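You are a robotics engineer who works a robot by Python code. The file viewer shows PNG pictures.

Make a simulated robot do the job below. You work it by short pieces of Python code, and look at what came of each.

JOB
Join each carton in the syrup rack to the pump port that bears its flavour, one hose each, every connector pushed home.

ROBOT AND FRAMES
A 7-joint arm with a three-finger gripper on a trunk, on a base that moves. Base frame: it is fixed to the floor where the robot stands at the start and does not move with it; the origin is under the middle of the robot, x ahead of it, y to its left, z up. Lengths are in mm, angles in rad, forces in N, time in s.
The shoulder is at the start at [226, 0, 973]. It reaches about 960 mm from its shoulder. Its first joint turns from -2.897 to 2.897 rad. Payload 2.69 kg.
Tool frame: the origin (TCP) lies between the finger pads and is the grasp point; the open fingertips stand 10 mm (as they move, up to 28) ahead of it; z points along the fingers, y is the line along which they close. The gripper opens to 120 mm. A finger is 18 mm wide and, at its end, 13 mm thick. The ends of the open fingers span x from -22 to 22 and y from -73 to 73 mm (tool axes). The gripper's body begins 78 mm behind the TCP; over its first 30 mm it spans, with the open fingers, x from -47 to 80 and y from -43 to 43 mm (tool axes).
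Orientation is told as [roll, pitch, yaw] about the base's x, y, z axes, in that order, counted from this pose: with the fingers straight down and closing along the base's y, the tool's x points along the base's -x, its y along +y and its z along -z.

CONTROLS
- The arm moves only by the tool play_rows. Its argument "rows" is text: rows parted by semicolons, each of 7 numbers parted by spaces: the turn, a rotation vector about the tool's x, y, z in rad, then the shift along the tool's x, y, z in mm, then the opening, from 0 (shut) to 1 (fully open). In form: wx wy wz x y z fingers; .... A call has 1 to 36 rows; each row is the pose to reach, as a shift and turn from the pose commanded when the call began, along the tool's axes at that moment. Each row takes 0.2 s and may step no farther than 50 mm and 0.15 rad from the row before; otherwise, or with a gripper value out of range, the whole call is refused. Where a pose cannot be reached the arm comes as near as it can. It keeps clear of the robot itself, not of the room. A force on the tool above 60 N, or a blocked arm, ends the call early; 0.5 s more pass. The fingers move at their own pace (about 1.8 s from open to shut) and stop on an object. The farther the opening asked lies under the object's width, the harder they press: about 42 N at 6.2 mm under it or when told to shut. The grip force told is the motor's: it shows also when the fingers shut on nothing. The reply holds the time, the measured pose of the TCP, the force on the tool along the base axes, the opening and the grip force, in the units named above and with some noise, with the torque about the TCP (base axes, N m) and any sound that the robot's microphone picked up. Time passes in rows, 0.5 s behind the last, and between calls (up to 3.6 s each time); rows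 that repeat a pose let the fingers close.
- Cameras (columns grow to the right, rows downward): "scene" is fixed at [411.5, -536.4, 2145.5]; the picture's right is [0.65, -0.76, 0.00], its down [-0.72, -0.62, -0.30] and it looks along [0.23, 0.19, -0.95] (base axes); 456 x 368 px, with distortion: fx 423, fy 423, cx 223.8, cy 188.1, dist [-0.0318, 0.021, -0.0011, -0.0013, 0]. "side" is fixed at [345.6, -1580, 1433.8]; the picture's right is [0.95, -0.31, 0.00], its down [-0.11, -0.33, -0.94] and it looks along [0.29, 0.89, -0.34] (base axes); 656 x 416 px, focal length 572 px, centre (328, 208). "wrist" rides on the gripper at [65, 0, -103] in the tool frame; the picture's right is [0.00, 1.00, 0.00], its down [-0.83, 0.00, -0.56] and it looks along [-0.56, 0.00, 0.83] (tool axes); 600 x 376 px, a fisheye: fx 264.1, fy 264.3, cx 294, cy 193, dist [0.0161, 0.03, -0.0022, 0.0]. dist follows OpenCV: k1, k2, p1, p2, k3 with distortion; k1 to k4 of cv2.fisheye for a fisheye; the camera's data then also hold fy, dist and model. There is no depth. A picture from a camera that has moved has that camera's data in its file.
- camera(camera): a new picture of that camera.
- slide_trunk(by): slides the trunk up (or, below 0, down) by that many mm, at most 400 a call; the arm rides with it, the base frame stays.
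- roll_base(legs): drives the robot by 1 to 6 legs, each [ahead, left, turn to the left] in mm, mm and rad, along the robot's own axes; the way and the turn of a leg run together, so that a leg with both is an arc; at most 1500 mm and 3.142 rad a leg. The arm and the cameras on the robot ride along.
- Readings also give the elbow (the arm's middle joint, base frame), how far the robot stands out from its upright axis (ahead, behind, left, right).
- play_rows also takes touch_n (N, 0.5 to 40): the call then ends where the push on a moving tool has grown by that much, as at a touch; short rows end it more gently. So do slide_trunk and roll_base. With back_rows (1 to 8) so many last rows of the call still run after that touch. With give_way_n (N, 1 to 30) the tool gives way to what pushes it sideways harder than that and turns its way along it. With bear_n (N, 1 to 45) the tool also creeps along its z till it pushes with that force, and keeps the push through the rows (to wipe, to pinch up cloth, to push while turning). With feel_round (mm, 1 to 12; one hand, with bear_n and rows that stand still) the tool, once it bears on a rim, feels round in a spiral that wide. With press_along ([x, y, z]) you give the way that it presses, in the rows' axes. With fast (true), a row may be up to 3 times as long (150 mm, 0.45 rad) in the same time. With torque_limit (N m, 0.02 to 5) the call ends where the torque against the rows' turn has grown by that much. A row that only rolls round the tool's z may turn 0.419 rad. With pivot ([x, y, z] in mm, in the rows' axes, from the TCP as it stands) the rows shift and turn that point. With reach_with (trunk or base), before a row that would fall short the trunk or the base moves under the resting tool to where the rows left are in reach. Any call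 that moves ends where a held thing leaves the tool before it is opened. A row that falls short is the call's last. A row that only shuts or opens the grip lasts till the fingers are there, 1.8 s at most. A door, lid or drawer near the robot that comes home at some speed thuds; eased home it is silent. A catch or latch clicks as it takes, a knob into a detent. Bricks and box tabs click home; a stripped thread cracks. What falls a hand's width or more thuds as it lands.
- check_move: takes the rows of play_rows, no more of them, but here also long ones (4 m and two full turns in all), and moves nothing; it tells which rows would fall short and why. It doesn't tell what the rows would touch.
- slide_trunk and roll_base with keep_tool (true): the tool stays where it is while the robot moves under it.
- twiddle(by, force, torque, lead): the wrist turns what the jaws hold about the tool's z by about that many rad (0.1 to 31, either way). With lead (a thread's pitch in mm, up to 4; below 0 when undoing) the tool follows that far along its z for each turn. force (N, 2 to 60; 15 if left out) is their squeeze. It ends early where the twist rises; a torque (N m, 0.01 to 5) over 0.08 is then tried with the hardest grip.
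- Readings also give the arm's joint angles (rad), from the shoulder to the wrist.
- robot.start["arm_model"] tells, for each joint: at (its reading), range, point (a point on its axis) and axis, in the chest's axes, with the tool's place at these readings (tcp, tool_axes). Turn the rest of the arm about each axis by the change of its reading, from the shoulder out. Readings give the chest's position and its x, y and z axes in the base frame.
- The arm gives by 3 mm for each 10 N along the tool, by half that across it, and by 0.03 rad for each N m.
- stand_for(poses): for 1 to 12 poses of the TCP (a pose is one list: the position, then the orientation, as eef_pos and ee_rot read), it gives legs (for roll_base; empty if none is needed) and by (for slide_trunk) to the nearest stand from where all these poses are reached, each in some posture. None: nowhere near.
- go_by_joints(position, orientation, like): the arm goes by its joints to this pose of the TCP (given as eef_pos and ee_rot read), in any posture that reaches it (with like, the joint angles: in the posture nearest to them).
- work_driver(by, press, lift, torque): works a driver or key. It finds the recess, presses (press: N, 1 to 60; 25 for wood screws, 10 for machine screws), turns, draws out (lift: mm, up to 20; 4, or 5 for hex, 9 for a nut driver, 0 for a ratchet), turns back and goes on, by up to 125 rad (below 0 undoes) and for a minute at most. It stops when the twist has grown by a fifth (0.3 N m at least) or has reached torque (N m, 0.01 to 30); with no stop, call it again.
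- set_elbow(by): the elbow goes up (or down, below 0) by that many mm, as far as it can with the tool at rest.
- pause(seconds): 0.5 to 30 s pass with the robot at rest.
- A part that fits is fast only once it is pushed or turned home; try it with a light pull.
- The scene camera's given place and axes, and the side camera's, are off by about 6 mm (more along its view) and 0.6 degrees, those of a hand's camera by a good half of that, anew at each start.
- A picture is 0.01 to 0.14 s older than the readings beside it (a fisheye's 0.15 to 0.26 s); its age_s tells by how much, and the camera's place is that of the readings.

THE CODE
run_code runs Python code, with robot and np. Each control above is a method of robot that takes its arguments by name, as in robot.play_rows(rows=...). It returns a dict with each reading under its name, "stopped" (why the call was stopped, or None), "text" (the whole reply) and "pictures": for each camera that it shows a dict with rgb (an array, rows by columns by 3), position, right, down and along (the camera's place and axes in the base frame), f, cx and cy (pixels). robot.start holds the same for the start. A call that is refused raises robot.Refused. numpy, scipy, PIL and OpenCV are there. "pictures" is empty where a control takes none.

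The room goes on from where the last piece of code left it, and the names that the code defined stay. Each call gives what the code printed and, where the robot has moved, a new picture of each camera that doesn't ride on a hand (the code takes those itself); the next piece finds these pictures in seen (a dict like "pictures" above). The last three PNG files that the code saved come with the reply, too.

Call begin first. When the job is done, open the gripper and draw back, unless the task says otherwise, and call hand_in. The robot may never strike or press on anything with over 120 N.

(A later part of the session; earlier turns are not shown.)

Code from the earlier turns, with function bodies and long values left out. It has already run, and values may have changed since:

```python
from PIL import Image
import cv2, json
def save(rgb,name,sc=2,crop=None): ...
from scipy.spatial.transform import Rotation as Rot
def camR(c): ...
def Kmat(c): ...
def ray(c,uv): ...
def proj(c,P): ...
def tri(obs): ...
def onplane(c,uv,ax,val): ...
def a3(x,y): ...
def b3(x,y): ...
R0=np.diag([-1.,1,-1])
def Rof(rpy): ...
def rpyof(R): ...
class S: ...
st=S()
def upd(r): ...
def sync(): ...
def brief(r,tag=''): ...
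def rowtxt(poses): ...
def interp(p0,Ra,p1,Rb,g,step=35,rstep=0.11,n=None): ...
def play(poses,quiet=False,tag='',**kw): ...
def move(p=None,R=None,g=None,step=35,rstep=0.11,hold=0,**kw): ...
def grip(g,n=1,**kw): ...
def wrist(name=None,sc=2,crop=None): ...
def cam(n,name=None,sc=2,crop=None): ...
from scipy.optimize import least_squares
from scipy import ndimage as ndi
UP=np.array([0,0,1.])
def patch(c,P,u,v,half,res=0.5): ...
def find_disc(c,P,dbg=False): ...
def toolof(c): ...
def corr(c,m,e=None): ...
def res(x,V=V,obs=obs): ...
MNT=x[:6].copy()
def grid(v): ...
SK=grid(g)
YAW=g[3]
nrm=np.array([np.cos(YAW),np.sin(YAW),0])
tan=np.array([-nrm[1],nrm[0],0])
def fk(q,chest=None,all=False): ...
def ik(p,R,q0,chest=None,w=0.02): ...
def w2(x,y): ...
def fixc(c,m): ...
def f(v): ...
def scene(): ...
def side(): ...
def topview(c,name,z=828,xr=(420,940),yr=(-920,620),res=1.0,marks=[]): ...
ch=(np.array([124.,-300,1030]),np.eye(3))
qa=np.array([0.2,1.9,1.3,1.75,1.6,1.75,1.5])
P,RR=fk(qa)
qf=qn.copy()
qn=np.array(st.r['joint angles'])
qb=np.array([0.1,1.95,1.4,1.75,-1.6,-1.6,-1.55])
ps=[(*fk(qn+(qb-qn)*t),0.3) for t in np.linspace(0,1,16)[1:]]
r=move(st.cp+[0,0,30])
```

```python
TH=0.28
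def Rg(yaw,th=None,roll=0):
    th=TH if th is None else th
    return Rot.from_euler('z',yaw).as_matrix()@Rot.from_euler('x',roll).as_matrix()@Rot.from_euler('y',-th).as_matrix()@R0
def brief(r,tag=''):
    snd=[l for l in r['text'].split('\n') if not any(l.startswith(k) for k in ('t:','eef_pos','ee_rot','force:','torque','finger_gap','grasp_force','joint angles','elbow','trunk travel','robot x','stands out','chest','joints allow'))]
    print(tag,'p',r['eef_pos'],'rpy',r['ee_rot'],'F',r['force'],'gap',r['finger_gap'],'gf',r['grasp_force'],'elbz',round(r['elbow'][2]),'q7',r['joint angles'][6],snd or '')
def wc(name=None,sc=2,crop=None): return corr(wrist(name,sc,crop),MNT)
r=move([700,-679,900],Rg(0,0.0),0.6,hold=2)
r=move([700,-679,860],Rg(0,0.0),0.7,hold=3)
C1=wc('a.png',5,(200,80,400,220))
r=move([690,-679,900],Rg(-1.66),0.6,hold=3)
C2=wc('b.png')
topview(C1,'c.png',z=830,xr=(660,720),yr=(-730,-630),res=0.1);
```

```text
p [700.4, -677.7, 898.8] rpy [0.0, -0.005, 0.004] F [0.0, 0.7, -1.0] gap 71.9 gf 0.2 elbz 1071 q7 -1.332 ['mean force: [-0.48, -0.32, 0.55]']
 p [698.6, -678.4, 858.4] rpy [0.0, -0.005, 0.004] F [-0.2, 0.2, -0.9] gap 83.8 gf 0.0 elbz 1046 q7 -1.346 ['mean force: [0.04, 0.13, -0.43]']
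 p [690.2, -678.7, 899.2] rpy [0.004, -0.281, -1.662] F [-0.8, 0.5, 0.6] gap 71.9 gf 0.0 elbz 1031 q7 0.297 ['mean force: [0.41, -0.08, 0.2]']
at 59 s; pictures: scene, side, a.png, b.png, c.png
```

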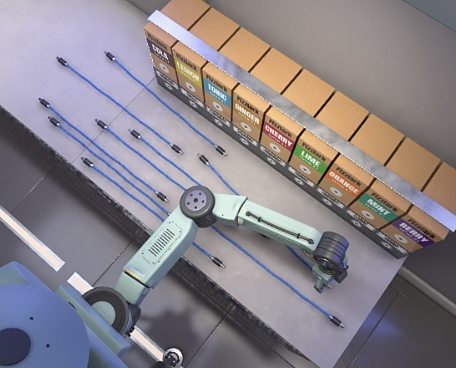

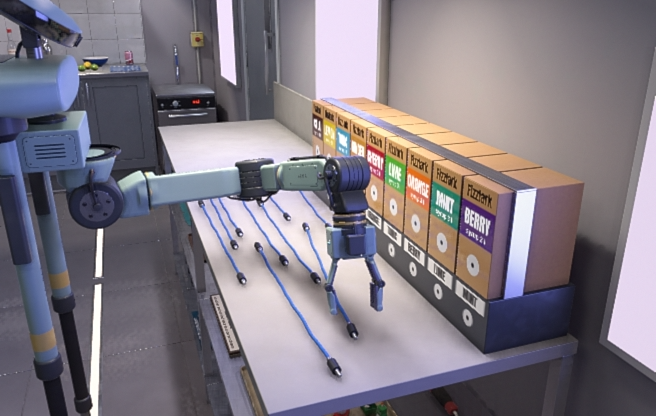

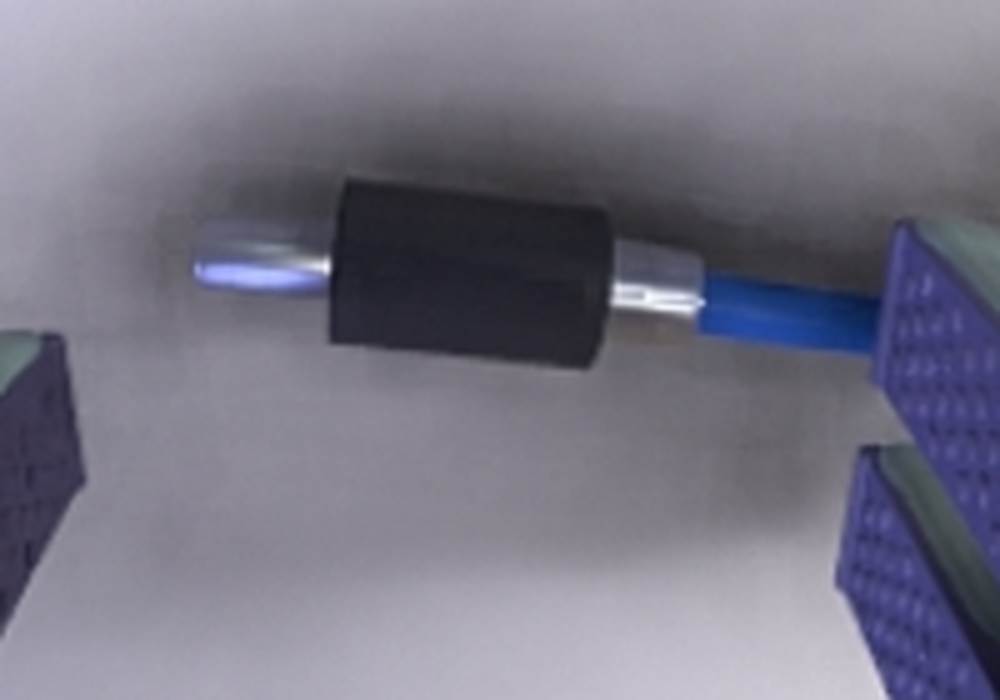

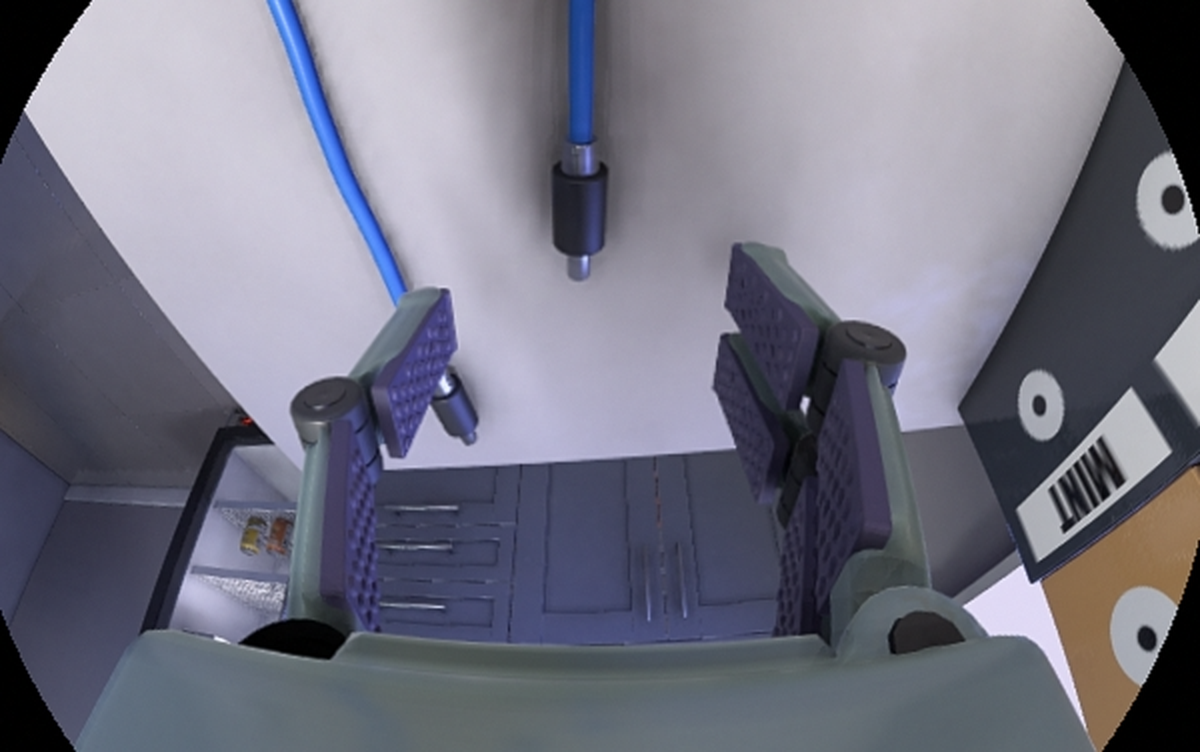

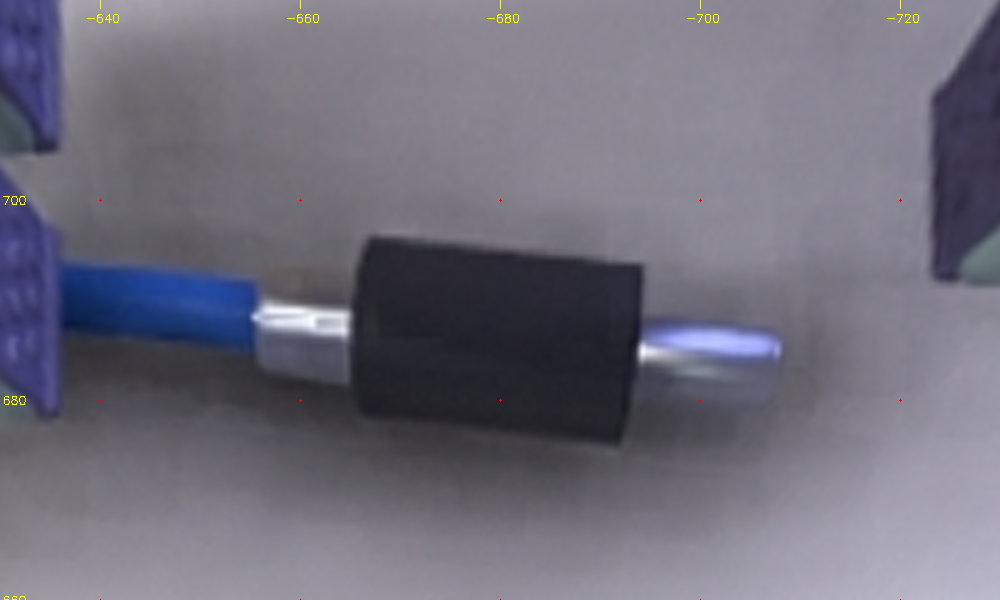

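```python
BR=8.5; BL=26.0; ZT=820.0
def basis(d):
    a=np.cross(d,UP); a/=np.linalg.norm(a); return a,np.cross(a,d)
def dvec(yaw,pit=0): return np.array([np.cos(yaw)*np.cos(pit),np.sin(yaw)*np.cos(pit),np.sin(pit)])
def sil_pts(c,P,d,R=None,L=None,rear=True):
    # 3D points on the body's silhouette + outward partner points
    R=R or BR; L=L or BL
    v=c['position']-P; vp=v-(v@d)*d; D=np.linalg.norm(vp); e1=vp/D; e2=np.cross(d,e1); a0=np.arccos(R/D)
    pts=[];out=[]
    for sg in (1,-1):
        n=np.cos(a0)*e1+sg*np.sin(a0)*e2
        for t in np.linspace(-L/2+2,L/2-2,9): pts.append(P+t*d+R*n); out.append(P+t*d+(R+1)*n)
    for e in (1,-1):
        if e<0 and not rear: continue
        facing=((v-e*L/2*d)@d)*e>0
        angs=[a for a in np.linspace(-a0*.85,a0*.85,11)] if not facing else [np.pi+a for a in np.linspace(-1.3,1.3,11) if abs(a)>0.85]
        for a in angs:
            if not facing and abs(np.sin(a))*R<(4.6 if e>0 else 5.8) and False: continue
            n=np.cos(a)*e1+np.sin(a)*e2
            pts.append(P+e*L/2*d+R*n); out.append(P+e*(L/2+(0 if facing else 1))*d+(R+(1 if facing else 0))*n)
    return np.array(pts),np.array(out)
def lum(c): 
    if 'L' not in c: c['L']=np.log(ndi.gaussian_filter(c['rgb'].astype(float)[...,:2].mean(2),0.5)+25)
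    return c['L']
def edges(c,P,d,rng,**kw):
    p,o=sil_pts(c,P,d,**kw); u=proj(c,p); n=proj(c,o)-u; n/=np.linalg.norm(n,axis=1)[:,None]
    ts=np.arange(-rng,rng+.01,0.1); Q=u[:,None]+ts[None,:,None]*n[:,None]
    I=ndi.map_coordinates(lum(c),[Q[...,1],Q[...,0]],order=3 if False else 1,mode='nearest')
    G=ndi.gaussian_filter1d(I,5,axis=1,order=1)*10
    k=G.argmax(1); return u+ts[k][:,None]*n,n,G.max(1)
def coarse(c,P0,yaw0,rng=14,yr=0.35):
    best=(-1e9,)
    L=lum(c)
    for yw in yaw0+np.arange(-yr,yr+.01,0.07):
        d=dvec(yw); p,o=sil_pts(c,P0,d); u=proj(c,p); n=proj(c,o)-u; n/=np.linalg.norm(n,axis=1)[:,None]
        G=np.array([[a,b,0] for a in np.arange(-rng,rng+.1,1.) for b in np.arange(-rng,rng+.1,1.)])
        U=proj(c,(p[None]+G[:,None]).reshape(-1,3)).reshape(len(G),-1,2)
        f=lambda X: ndi.map_coordinates(L,[X[...,1],X[...,0]],order=1,mode='nearest')
        sc=np.clip(f(U+1.5*n)-f(U-1.5*n),-0.3,0.5).mean(1); k=sc.argmax()
        if sc[k]>best[0]: best=(sc[k],P0+G[k],yw)
    return best
def fitconn(cs,P0,yaw0,free=False,rng=14,yr=0.35):
    P0=np.array([P0[0],P0[1],ZT+BR if len(P0)<3 else P0[2]]); sc,P,yw=coarse(cs[0],P0,yaw0,rng,yr)
    v=np.array([P[0],P[1],yw,P[2],BR,BL]); nf=6 if free else 3
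    for rg in (2.5,1.5,1.2):
        E=[edges(c,v[[0,1,3]],dvec(v[2]),rg,R=v[4],L=v[5]) for c in cs]
        def f(w):
            w=np.r_[w,v[nf:]]
            return np.concatenate([((proj(c,sil_pts(c,w[[0,1,3]],dvec(w[2]),w[4],w[5])[0])-e)*n).sum(1)*np.clip(g/0.15,0,1) for c,(e,n,g) in zip(cs,E)])
        so=least_squares(f,v[:nf],loss='soft_l1',f_scale=0.3); v[:nf]=so.x
    return v,sc,np.sqrt(np.mean(so.fun**2))
def overlay(c,P,d,name,half=45,sc=6,extra=[]):
    u0=proj(c,P); x0,y0=int(u0[0]-half*1.4),int(u0[1]-half)
    im=Image.fromarray(c['rgb']).crop((x0,y0,x0+int(half*2.8),y0+2*half)); im=np.array(im.resize((im.width*sc,im.height*sc),Image.BICUBIC))
    tf=lambda u:(int((u[0]-x0+.5)*sc),int((u[1]-y0+.5)*sc))
    for u in proj(c,sil_pts(c,P,d)[0]): cv2.circle(im,tf(u),1,(0,255,0),-1)
    a,b=basis(d)
    for t in np.linspace(0,6.28,20): cv2.circle(im,tf(proj(c,P+d*(BL/2+15)+4*(np.cos(t)*a+np.sin(t)*b))),1,(255,0,0),-1)
    for e in extra: cv2.circle(im,tf(proj(c,e)),2,(255,255,0),-1)
    if name: Image.fromarray(im).save(name)
    return im
for cs in ([C1],[C2],[C1,C2]):
    v,sc,e=fitconn(cs,[686,-679],-1.66,free=len(cs)>1); print(v.round(3).tolist(),sc,e)
overlay(C1,v[[0,1,3]],dvec(v[2]),'a.png');overlay(C2,v[[0,1,3]],dvec(v[2]),'b.png');
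```

```text
[686.287, -680.118, -1.677, 828.5, 8.5, 26.0] 0.36806159479102557 0.23849492628533625
[686.019, -678.796, -1.687, 828.5, 8.5, 26.0] 0.46405663095297184 0.19236049085607965
[686.182, -679.63, -1.678, 828.379, 8.513, 26.989] 0.36806159479102557 0.2614857556464716
at 59 s; pictures: a.png, b.png
```

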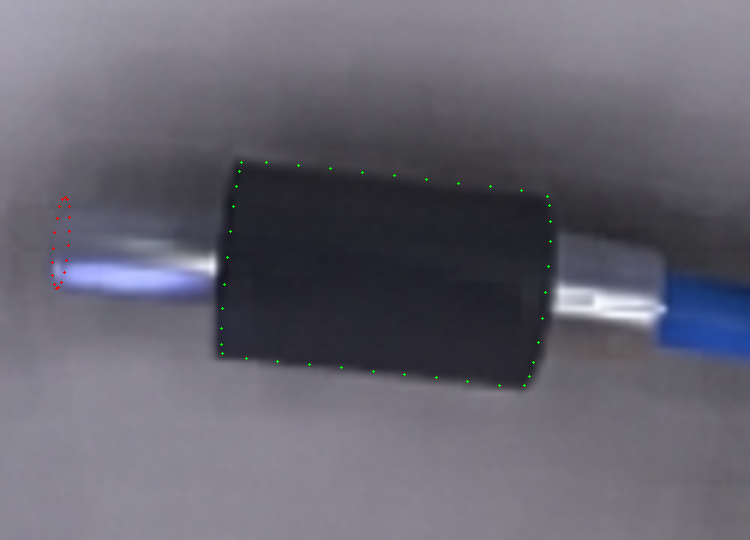

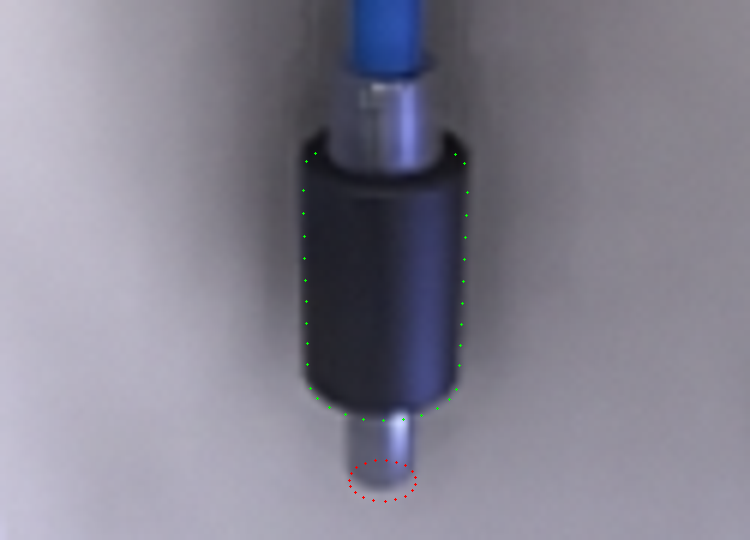

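```python
BL=26.8; TH=0.25; TIP=28.0
def tcp_for(Pc,yaw,F=22.5,h=2.8,roll=0,th=None):
    R=Rg(yaw,th,roll); d=dvec(yaw); up=Rot.from_rotvec(d*roll).as_matrix()@UP
    T=Pc-(F-BL/2)*d-h*up
    return T-TIP*R[:,2],R
def settle(p,R,n=2,tol=0.5,**kw):
    # correct the commanded pose so that the measured one meets p
    for i in range(n):
        e=np.array(p)-st.p
        if np.linalg.norm(e)<tol: break
        move(st.cp+e,R,hold=1,quiet=True)
Pc=np.array([686.1,-679.5,828.5]); yw=-1.68
p,R=tcp_for(Pc,yw); print(p)
r=move(p+[0,0,25],R,0.26,hold=2)
r=move(p+[0,0,5],hold=2); settle(p+[0,0,5],R); brief(st.r)
c=wc('a.png',4,(200,80,400,230)); v,sc,e=fitconn([c],Pc,yw,rng=4,yr=0.07); print(v.round(3).tolist(),sc,e)
r=move(st.cp+[0,0,-9],step=0.7,touch_n=2.5)
r=upd(robot.pause(seconds=0.5)); brief(r)
c=wc('b.png',4,(200,80,400,230))
```

```text
[ 687.8 -663.6  852.8]
 p [686.0, -662.7, 878.6] rpy [0.002, -0.249, -1.684] F [-0.3, -0.3, -0.5] gap 30.9 gf 0.1 elbz 1020 q7 0.311 ['mean force: [0.09, 0.18, -0.32]']
 p [688.7, -661.5, 858.3] rpy [0.002, -0.249, -1.684] F [0.1, 0.8, 0.5] gap 30.9 gf 0.0 elbz 1008 q7 0.316 ['mean force: [0.21, 0.22, -0.46]']
 p [689.8, -664.8, 858.4] rpy [0.002, -0.249, -1.684] F [0.1, 0.2, -1.0] gap 30.9 gf 0.1 elbz 1007 q7 0.319 
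[687.446, -677.955, -1.691, 828.5, 8.5, 26.8] 0.45414256782034584 0.15411435215289918
 p [689.0, -662.4, 853.9] rpy [0.005, -0.248, -1.684] F [-0.9, 1.1, 1.2] gap 30.9 gf 0.0 elbz 1006 q7 0.319 ["stopped in row 11: the force on the tool changed by as much as was asked; the commanded pose now lies on the row's line, as far along as the tool got"]
 p [689.0, -662.4, 853.9] rpy [0.004, -0.25, -1.683] F [0.4, 0.3, 0.6] gap 30.9 gf 0.1 elbz 1006 q7 0.319 ['mean force: [0.02, 0.47, 0.5]']
at 65 s; pictures: scene, side, a.png, b.png
```

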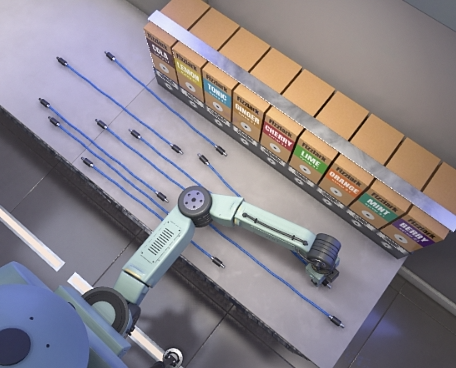

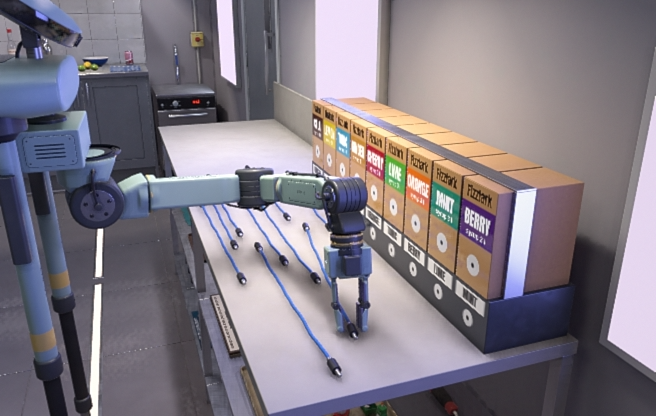

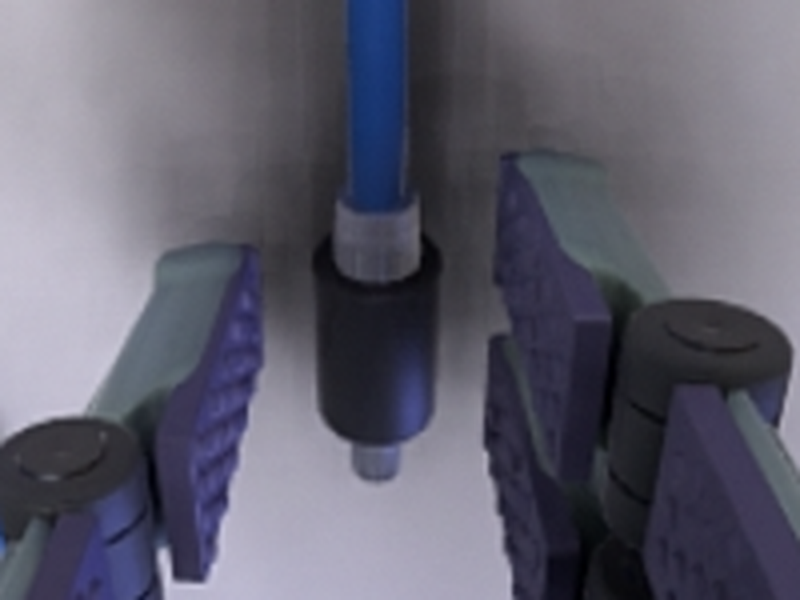

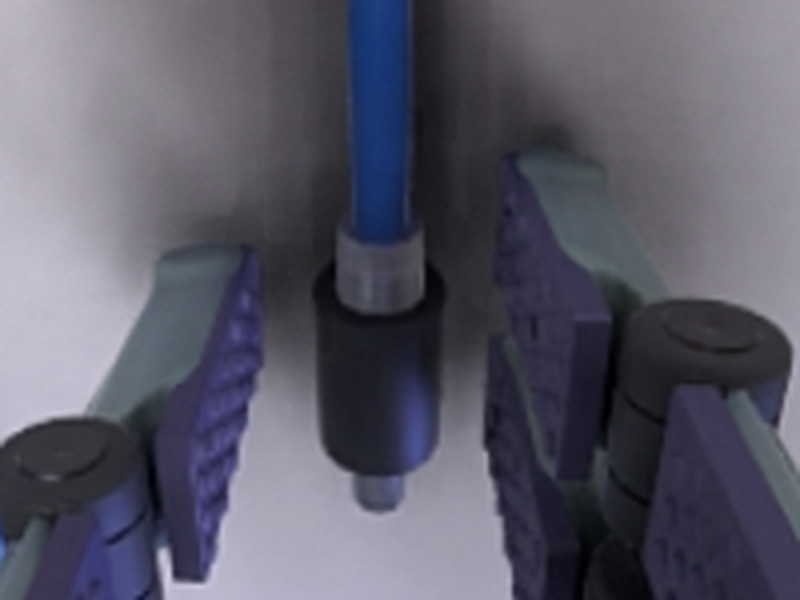

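```python
def toolcam(c):
    d=dict(c); p,R=c['tp2'],c['tR2']; d['position']=R.T@(c['position']-p)
    for k in('right','down','along'): d[k]=R.T@c[k]
    return d
v,sc,e=fitconn([c],Pc,yw,rng=4,yr=0.07); print(v.round(3).tolist(),sc,e,c['tp2'],c['tp'],c['tR2'].T@(v[[0,1,3]]-c['tp2']))
tc=toolcam(c)
def z4(x,y): return np.array([(x+.5)/4-.5+200,(y+.5)/4-.5+80])
print('rear finger corner',onplane(tc,z4(500,157),0,22),'thumb corner',onplane(tc,z4(260,250),0,9),'front finger',onplane(tc,z4(489,340),0,-4))
print('pad tops',onplane(tc,z4(574,317),0,22),onplane(tc,z4(199,436),0,9),onplane(tc,z4(203,580),0,-9),onplane(tc,z4(560,478),0,4))
r=move(st.cp+[0,0,-4],step=0.4,touch_n=4)
r=upd(robot.pause(seconds=0.5)); brief(r)
c=wc('b.png',4,(200,80,400,230))
v,sc,e=fitconn([c],Pc,yw,rng=4,yr=0.07); print(v.round(3).tolist(),sc,e,c['tp2'],c['tp'],c['tR2'].T@(v[[0,1,3]]-c['tp2']))
```

```text
[685.707, -679.35, -1.679, 828.5, 8.5, 26.8] 0.44479685534282726 0.16890698346833163 [ 687.6 -664.4  853.9] [ 689.  -662.4  853.9] [-8.3 -0.3 28.3]
rear finger corner [22.  14.9 28.7] thumb corner [  9. -16.  29.] front finger [-4.  14.7 28.3]
pad tops [ 22.   17.  -16.9] [  9.  -17.3 -16.3] [ -9.  -18.6 -16.2] [  4.   17.5 -15.9]
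 p [688.9, -662.3, 853.9] rpy [0.005, -0.25, -1.685] F [0.9, 0.2, 0.4] gap 30.9 gf 0.1 elbz 1001 q7 0.319 ["stopped in row 6: the force on the tool changed by as much as was asked; the commanded pose now lies on the row's line, as far along as the tool got"]
 p [688.9, -662.3, 853.9] rpy [0.002, -0.25, -1.684] F [0.3, 1.0, 1.2] gap 30.9 gf 0.1 elbz 1001 q7 0.319 ['mean force: [-0.21, 0.4, 0.32]']
[685.811, -679.324, -1.677, 828.5, 8.5, 26.8] 0.4592865129679942 0.15220147583086374 [ 687.6 -664.3  853.9] [ 688.9 -662.3  853.9] [-8.4 -0.2 28.3]
at 67 s; pictures: scene, side, b.png
```

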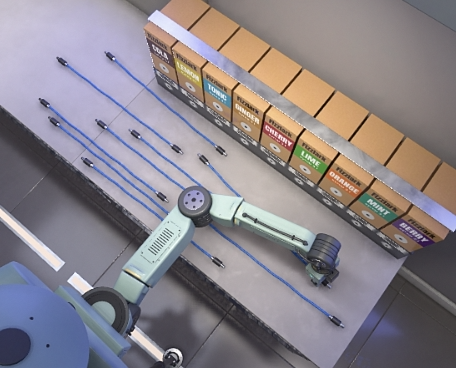

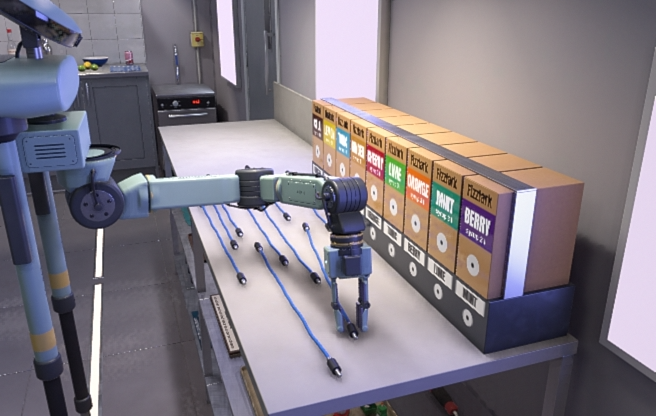

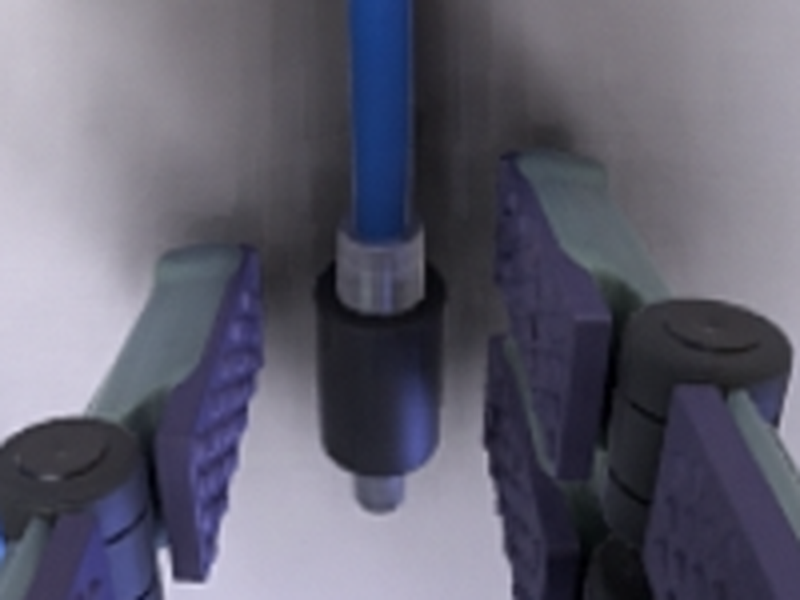

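```python
r=grip(0.10,3)
c=wc('a.png',4,(200,80,400,230))
r=move(st.cp+[0,0,40],step=5,hold=2)
c2=wc('b.png',4,(200,80,400,230))
sd=cam('side','c.png',6,(280,230,420,380))
```

```text
p [688.8, -662.3, 853.8] rpy [0.004, -0.248, -1.685] F [0.2, -0.1, -0.2] gap 17.8 gf 34.0 elbz 1001 q7 0.319 ['mean force: [-0.09, 0.06, 0.26]']
 p [689.0, -661.9, 894.0] rpy [0.004, -0.248, -1.685] F [0.8, 0.2, 0.1] gap 17.8 gf 34.7 elbz 1022 q7 0.314 ['mean force: [0.15, 0.19, -0.08]']
at 71 s; pictures: scene, side, a.png, b.png, c.png
```

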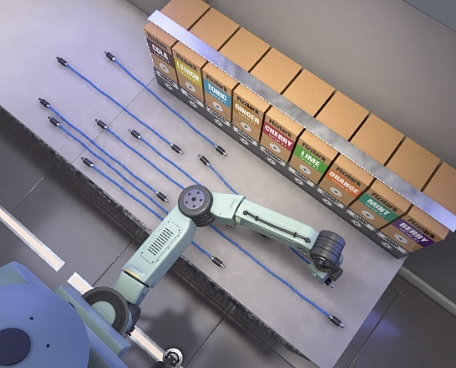

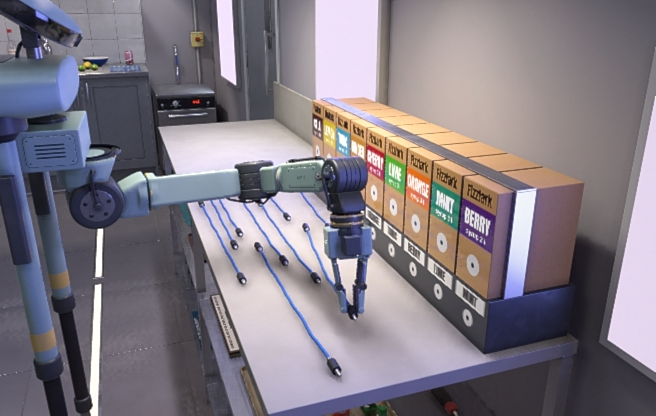

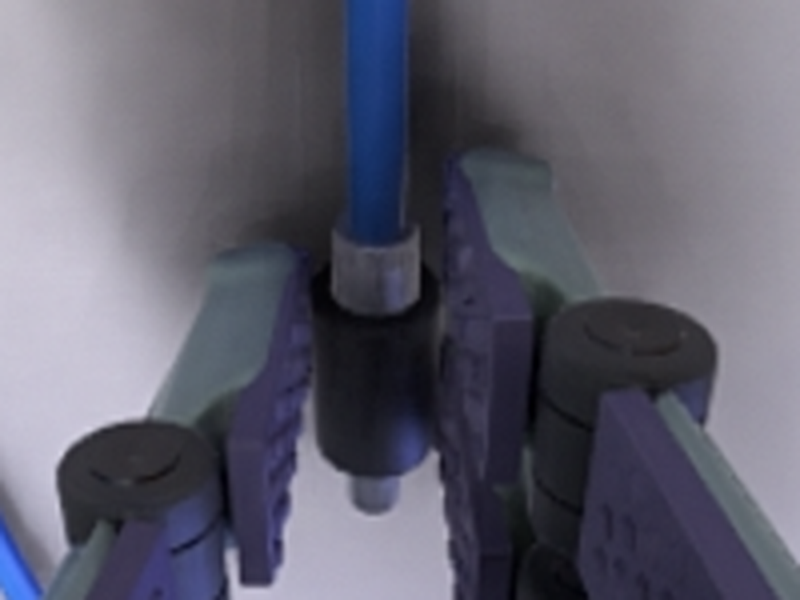

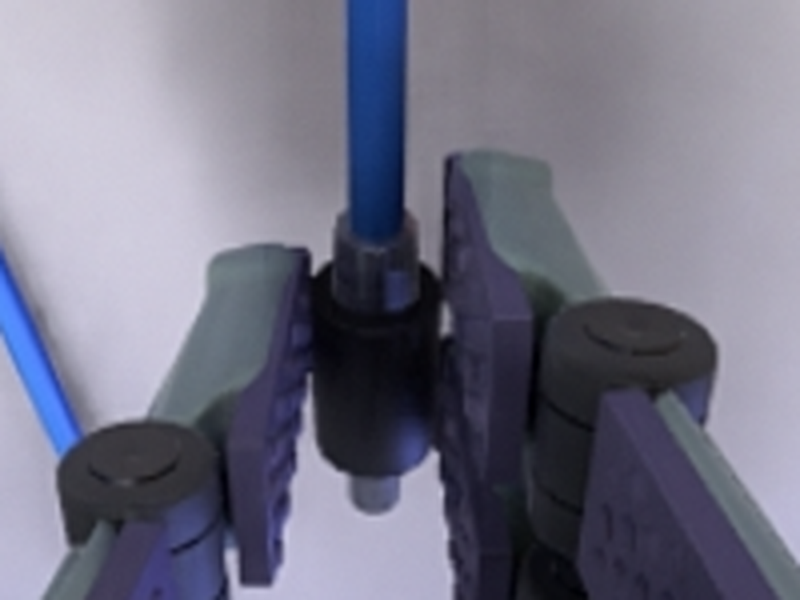

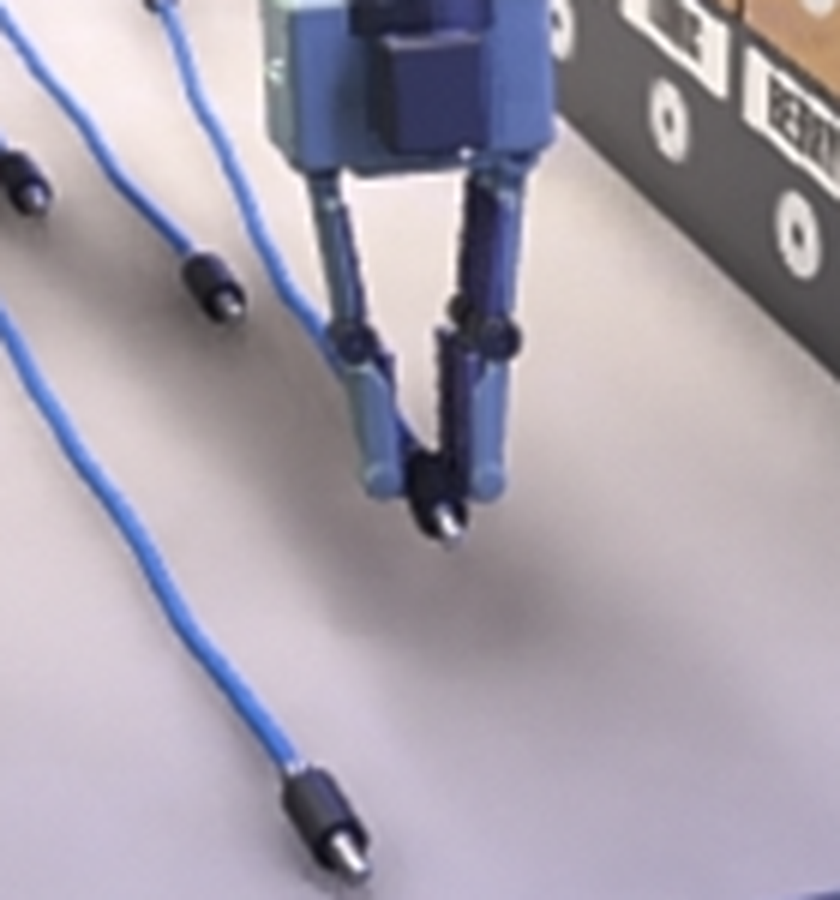

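```python
r=move([700,-665,950],step=15)
r=move([790,-652,950],Rg(YAW),step=15,rstep=0.08,hold=2)
c=wc('a.png')
sd=side(); save(sd['rgb'],'b.png',4,(230,170,520,400))
topview(scene(),'c.png');
```

```text
p [700.3, -666.3, 950.5] rpy [0.004, -0.248, -1.687] F [0.1, -0.2, 0.2] gap 17.8 gf 34.6 elbz 1058 q7 0.349 
 p [788.7, -653.4, 947.9] rpy [0.002, -0.248, 0.031] F [0.3, -0.2, -0.5] gap 17.8 gf 34.7 elbz 1092 q7 -1.21 ['mean force: [0.02, -0.14, -0.7]']
at 77 s; pictures: scene, side, a.png, b.png, c.png
```

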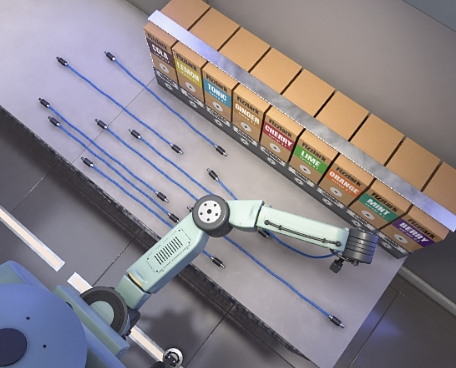

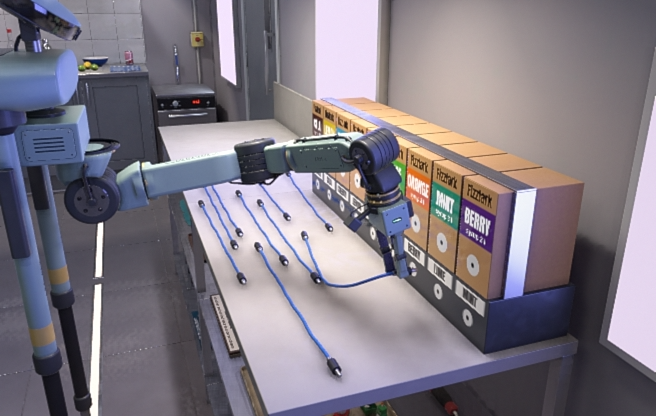

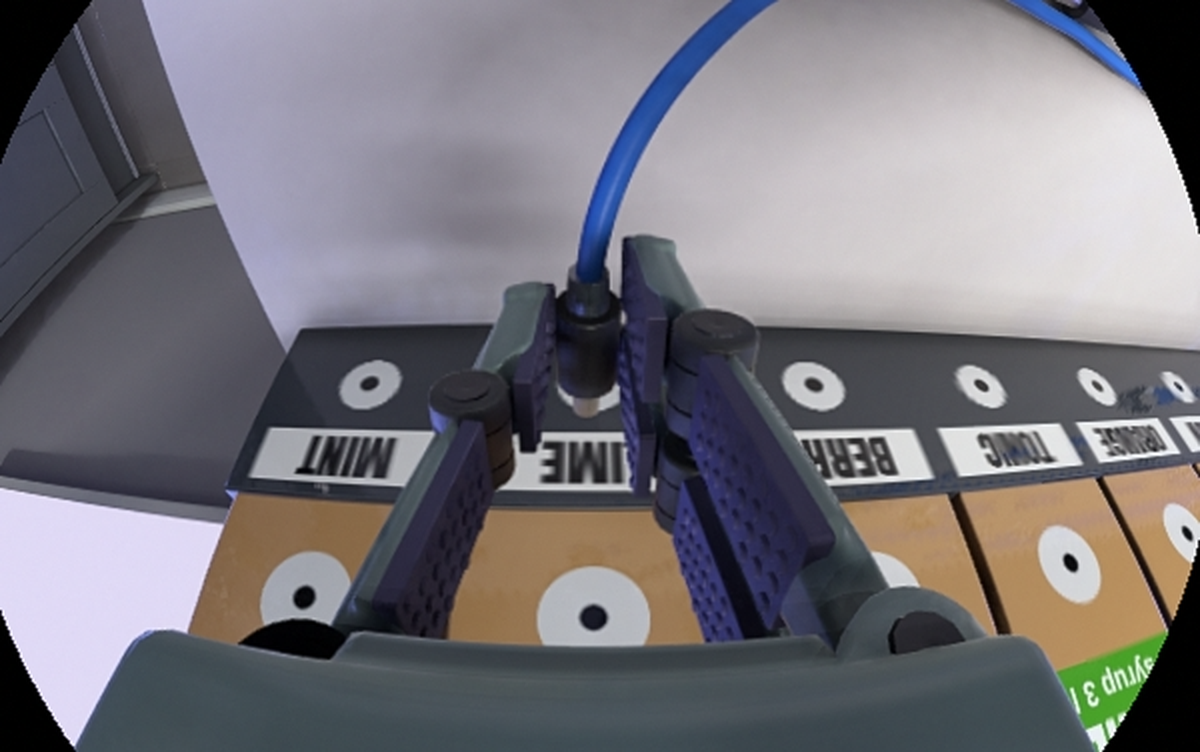

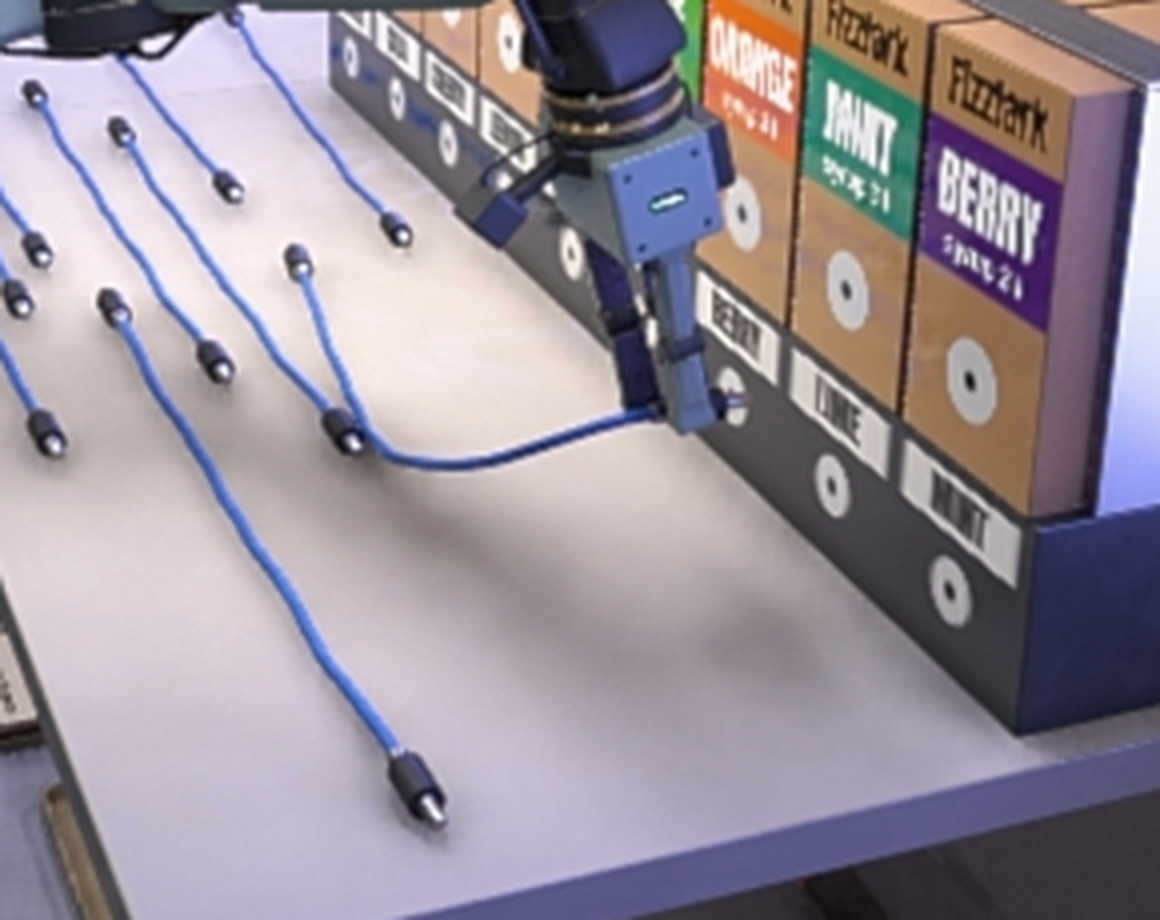

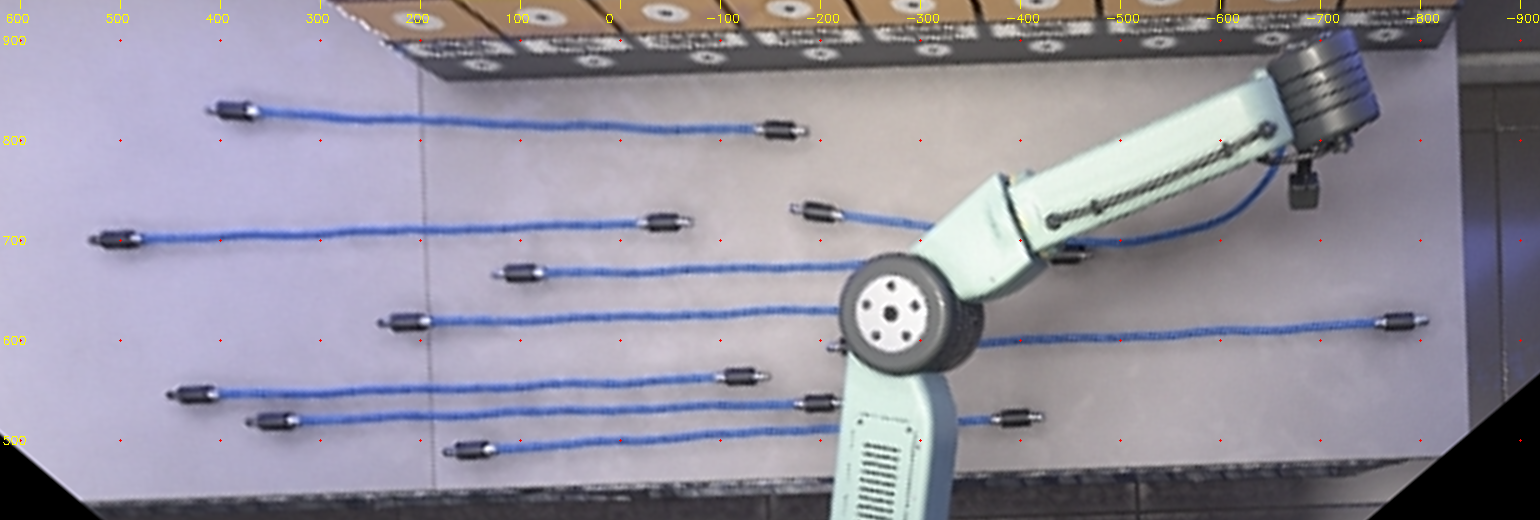

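```python
GM=np.zeros((376,600),np.uint8)
for poly in ([(500,278),(560,278),(560,400),(545,455),(518,460),(495,495),(450,640),(330,640),(415,470),(424,380),(472,360)],[(550,255),(626,255),(626,400),(604,404),(602,424),(570,424),(568,404),(550,400)],[(616,230),(685,230),(710,305),(765,325),(770,380),(885,580),(990,595),(990,640),(695,640),(650,525),(628,500),(614,400)],[(0,752),(130,625),(240,612),(350,625),(1040,630),(1200,752)]):
    cv2.fillPoly(GM,[np.array(poly,np.int32)//2],1)
RR_={'c':20.3,'p':16.3}
def shiftcam(c,e):
    d=dict(c); Q=Rot.from_rotvec(e[3:]).as_matrix(); p=c['tp2']
    d['position']=p+e[:3]+Q@(c['position']-p); d['tp2']=p+e[:3]; d['tR2']=Q@c['tR2']
    for k in('right','down','along'): d[k]=Q@c[k]
    return d
def rackfit(c,mask=GM,name=None,verbose=True):
    W=ndi.gaussian_filter(c['rgb'].min(2).astype(float),0.5); e=np.zeros(6)
    A=np.linspace(0,2*np.pi,48,endpoint=False); circ=np.cos(A)[:,None]*tan+np.sin(A)[:,None]*UP
    ks=[k for k in SK if abs(((SK[k]-c['position'])/np.linalg.norm(SK[k]-c['position']))@nrm)>0.42]
    P=np.concatenate([SK[k]+RR_[k[0]]*circ for k in ks]); O=np.concatenate([circ for k in ks]); K=np.repeat(ks,48)
    for rg in (6,3,1.5,1.5):
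        cc=shiftcam(c,e); u=proj(cc,P); t=proj(cc,P+np.cross(nrm,O)*0.3)-u; n=np.c_[t[:,1],-t[:,0]]; n/=np.linalg.norm(n,axis=1)[:,None]
        n*=np.sign(((proj(cc,P+O)-u)*n).sum(1))[:,None]
        ts=np.arange(-rg-1,rg+1.01,0.1); Q=u[:,None]+ts[None,:,None]*n[:,None]
        I=ndi.map_coordinates(W,[Q[...,1],Q[...,0]],order=1,mode='nearest'); M=ndi.map_coordinates(mask,[Q[...,1],Q[...,0]],order=0,cval=1).max(1)
        G=-ndi.gaussian_filter1d(I,5,axis=1,order=1)*10; G[:,:10]=0;G[:,-10:]=0; k=G.argmax(1); ed=u+ts[k][:,None]*n
        ok=(M==0)&(G.max(1)>12)&(np.hypot(u[:,0]-294,u[:,1]-193)<285)&(k>10)&(k<len(ts)-11)
        def f(e): return np.r_[((proj(shiftcam(c,e),P[ok])-ed[ok])*n[ok]).sum(1)/0.5,e[:3]/1.5,e[3:]/0.003]
        so=least_squares(f,e,loss='cauchy',f_scale=1.0 if rg<4 else 3,x_scale=[1,1,1,.003,.003,.003]); e=so.x
    cc=shiftcam(c,e); rs=so.fun[:-6]*.5
    if verbose: print('rackfit',e[:3],(e[3:]*1000),'n',{str(k):int((ok&(K==k)).sum()) for k in ks if (ok&(K==k)).any()},'med',np.median(abs(rs)).round(2))
    cc['nfit']=int((abs(rs)<0.5).sum())
    return cc
CT=np.array([-8.4,-0.5,28.3]); DT=Rg(0).T@dvec(0)
def tcp_at(k,back,R=None,dy=0,dz=0):
    # TCP pose with the body's front face 'back' mm off the socket
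    R=Rg(YAW) if R is None else R
    return SK[k]-nrm*back+tan*dy+UP*dz-R@(CT+DT*BL/2)
def rel(cc,k):
    F=cc['tp2']+cc['tR2']@(CT+DT*BL/2)-SK[k]; d=cc['tR2']@DT
    return np.array([-F@nrm,F@tan,F@UP]),np.array([np.arcsin(d@tan),np.arcsin(d[2])])
cc=rackfit(c); print(rel(cc,'p8'))
r=move(tcp_at('p8',45),Rg(YAW),step=15,hold=2)
r=move(tcp_at('p8',27),step=8,hold=3)
c=wc(); cc=rackfit(c); print(rel(cc,'p8'),st.cp,cc['tp2'])
def showins(cc,k,name):
    A=np.linspace(0,2*np.pi,36,endpoint=False); circ=np.cos(A)[:,None]*tan+np.sin(A)[:,None]*UP
    return overlay(cc,cc['tp2']+cc['tR2']@CT,cc['tR2']@DT,name,half=60,sc=5,extra=list(SK[k]+RR_[k[0]]*circ)+list(SK[k]+5.2*circ[::3]))
showins(cc,'p8','a.png');
```

```text
rackfit [ 0.2 -0.7 -1.1] [ 5.6 -1.9  1.1] n {'p5': 48, 'c6': 48, 'p6': 48, 'c7': 10, 'p7': 48, 'c8': 27, 'c9': 25, 'p9': 48} med 0.2
(array([68.9, -1.9, 59.3]), array([ 0., -0.]))
 p [815.5, -652.0, 888.5] rpy [0.003, -0.245, 0.04] F [0.5, 0.2, -1.3] gap 17.8 gf 34.6 elbz 1061 q7 -1.175 ['mean force: [0.05, -0.13, -0.36]']
 p [832.3, -649.3, 886.4] rpy [0.003, -0.247, 0.04] F [0.0, -0.2, -1.8] gap 17.8 gf 34.3 elbz 1059 q7 -1.119 ['mean force: [0.17, -0.12, -0.17]']
rackfit [1.9 0.5 2.8] [ 1.9  9.9 -1.1] n {'p6': 48, 'p7': 48, 'p8': 11, 'p9': 48} med 0.1
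(array([26.1, -0. ,  1.3]), array([ 0., -0.])) [ 832.4 -650.3  888.5] [ 833.6 -650.6  890.2]
at 81 s; pictures: scene, side, a.png
```

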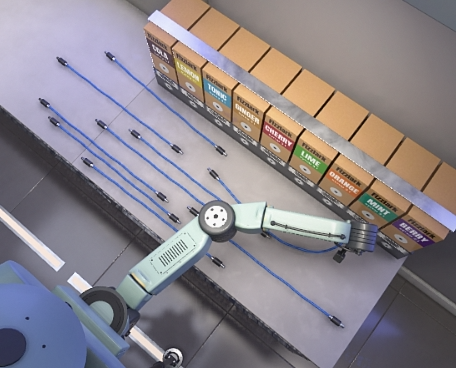

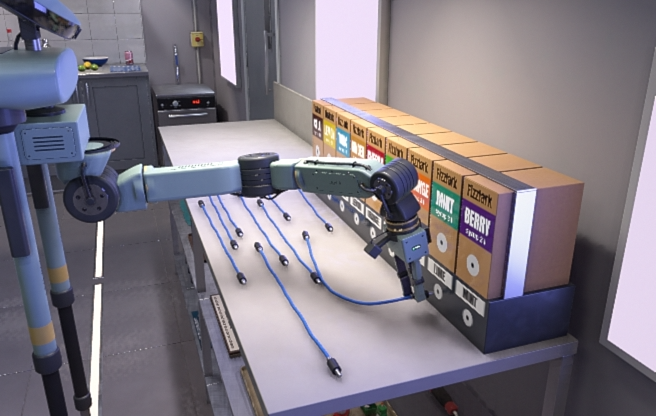

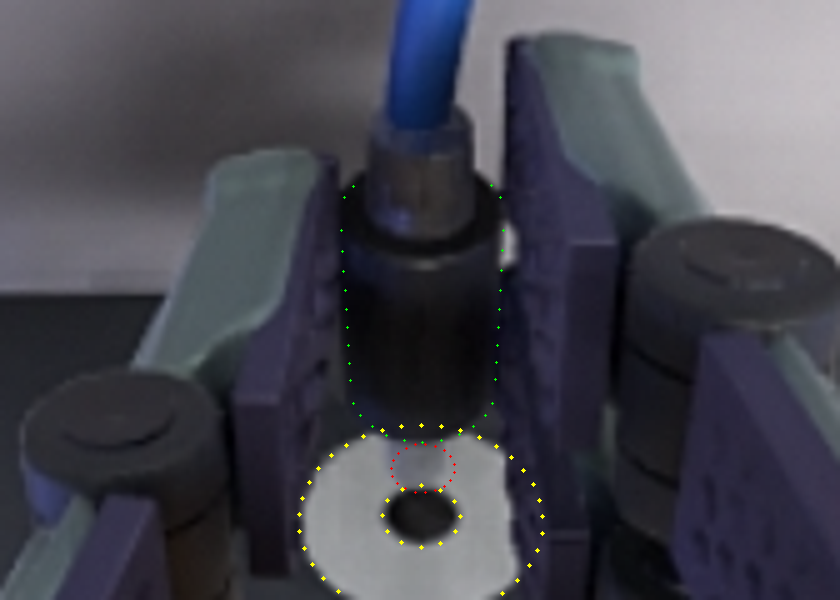

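```python
def mf(t=0.8):
    r=upd(robot.pause(seconds=t)); F=np.array(r.get('mean force',r['force'])); return np.array([F@nrm,F@tan,F[2]]),r
r=move(st.cp+tan*0.7-UP*0.8+nrm*8,step=4,hold=2)
F0,_=mf(); print(F0)
c=wc(); cc=rackfit(c); print(rel(cc,'p8')); showins(cc,'p8','a.png')
base=st.cp.copy()
for i in range(1,12):
    r=move(base+nrm*1.5*i,hold=2,quiet=True); F=np.array(r['mean force']); F=np.array([F@nrm,F@tan,F[2]])-F0
    print(i*1.5,F,[l for l in r['text'].split('\n') if 'sound' in l or 'hear' in l])
    if np.linalg.norm(F)>5: break
c=wc(); cc=rackfit(c); print(rel(cc,'p8')); showins(cc,'p8','b.png');
```

```text
p [839.6, -648.4, 886.7] rpy [0.003, -0.247, 0.04] F [0.2, -1.1, 1.0] gap 17.8 gf 34.6 elbz 1061 q7 -1.093 ['mean force: [0.07, 0.21, -0.06]']
[-0.   0.3 -0.4]
rackfit [0.4 0.4 0.5] [1.  2.1 0.5] n {'p6': 48, 'p7': 48, 'p8': 11, 'p9': 48} med 0.11
(array([18.6, -0.2, -1.8]), array([ 0., -0.]))
1.5 [-0.1 -0.5  0.4] []
3.0 [-0.4 -0.3  0.4] []
4.5 [-1.2 -0.2 -0.3] []
6.0 [-7.5  1.5  0.6] []
rackfit [-0.6 -0.3 -0.1] [3.2 8.  0.2] n {'p6': 48, 'p7': 48, 'p8': 10, 'p9': 48} med 0.1
(array([15.5, -0.2, -1.9]), array([ 0., -0.]))
at 86 s; pictures: scene, side, a.png, b.png
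```

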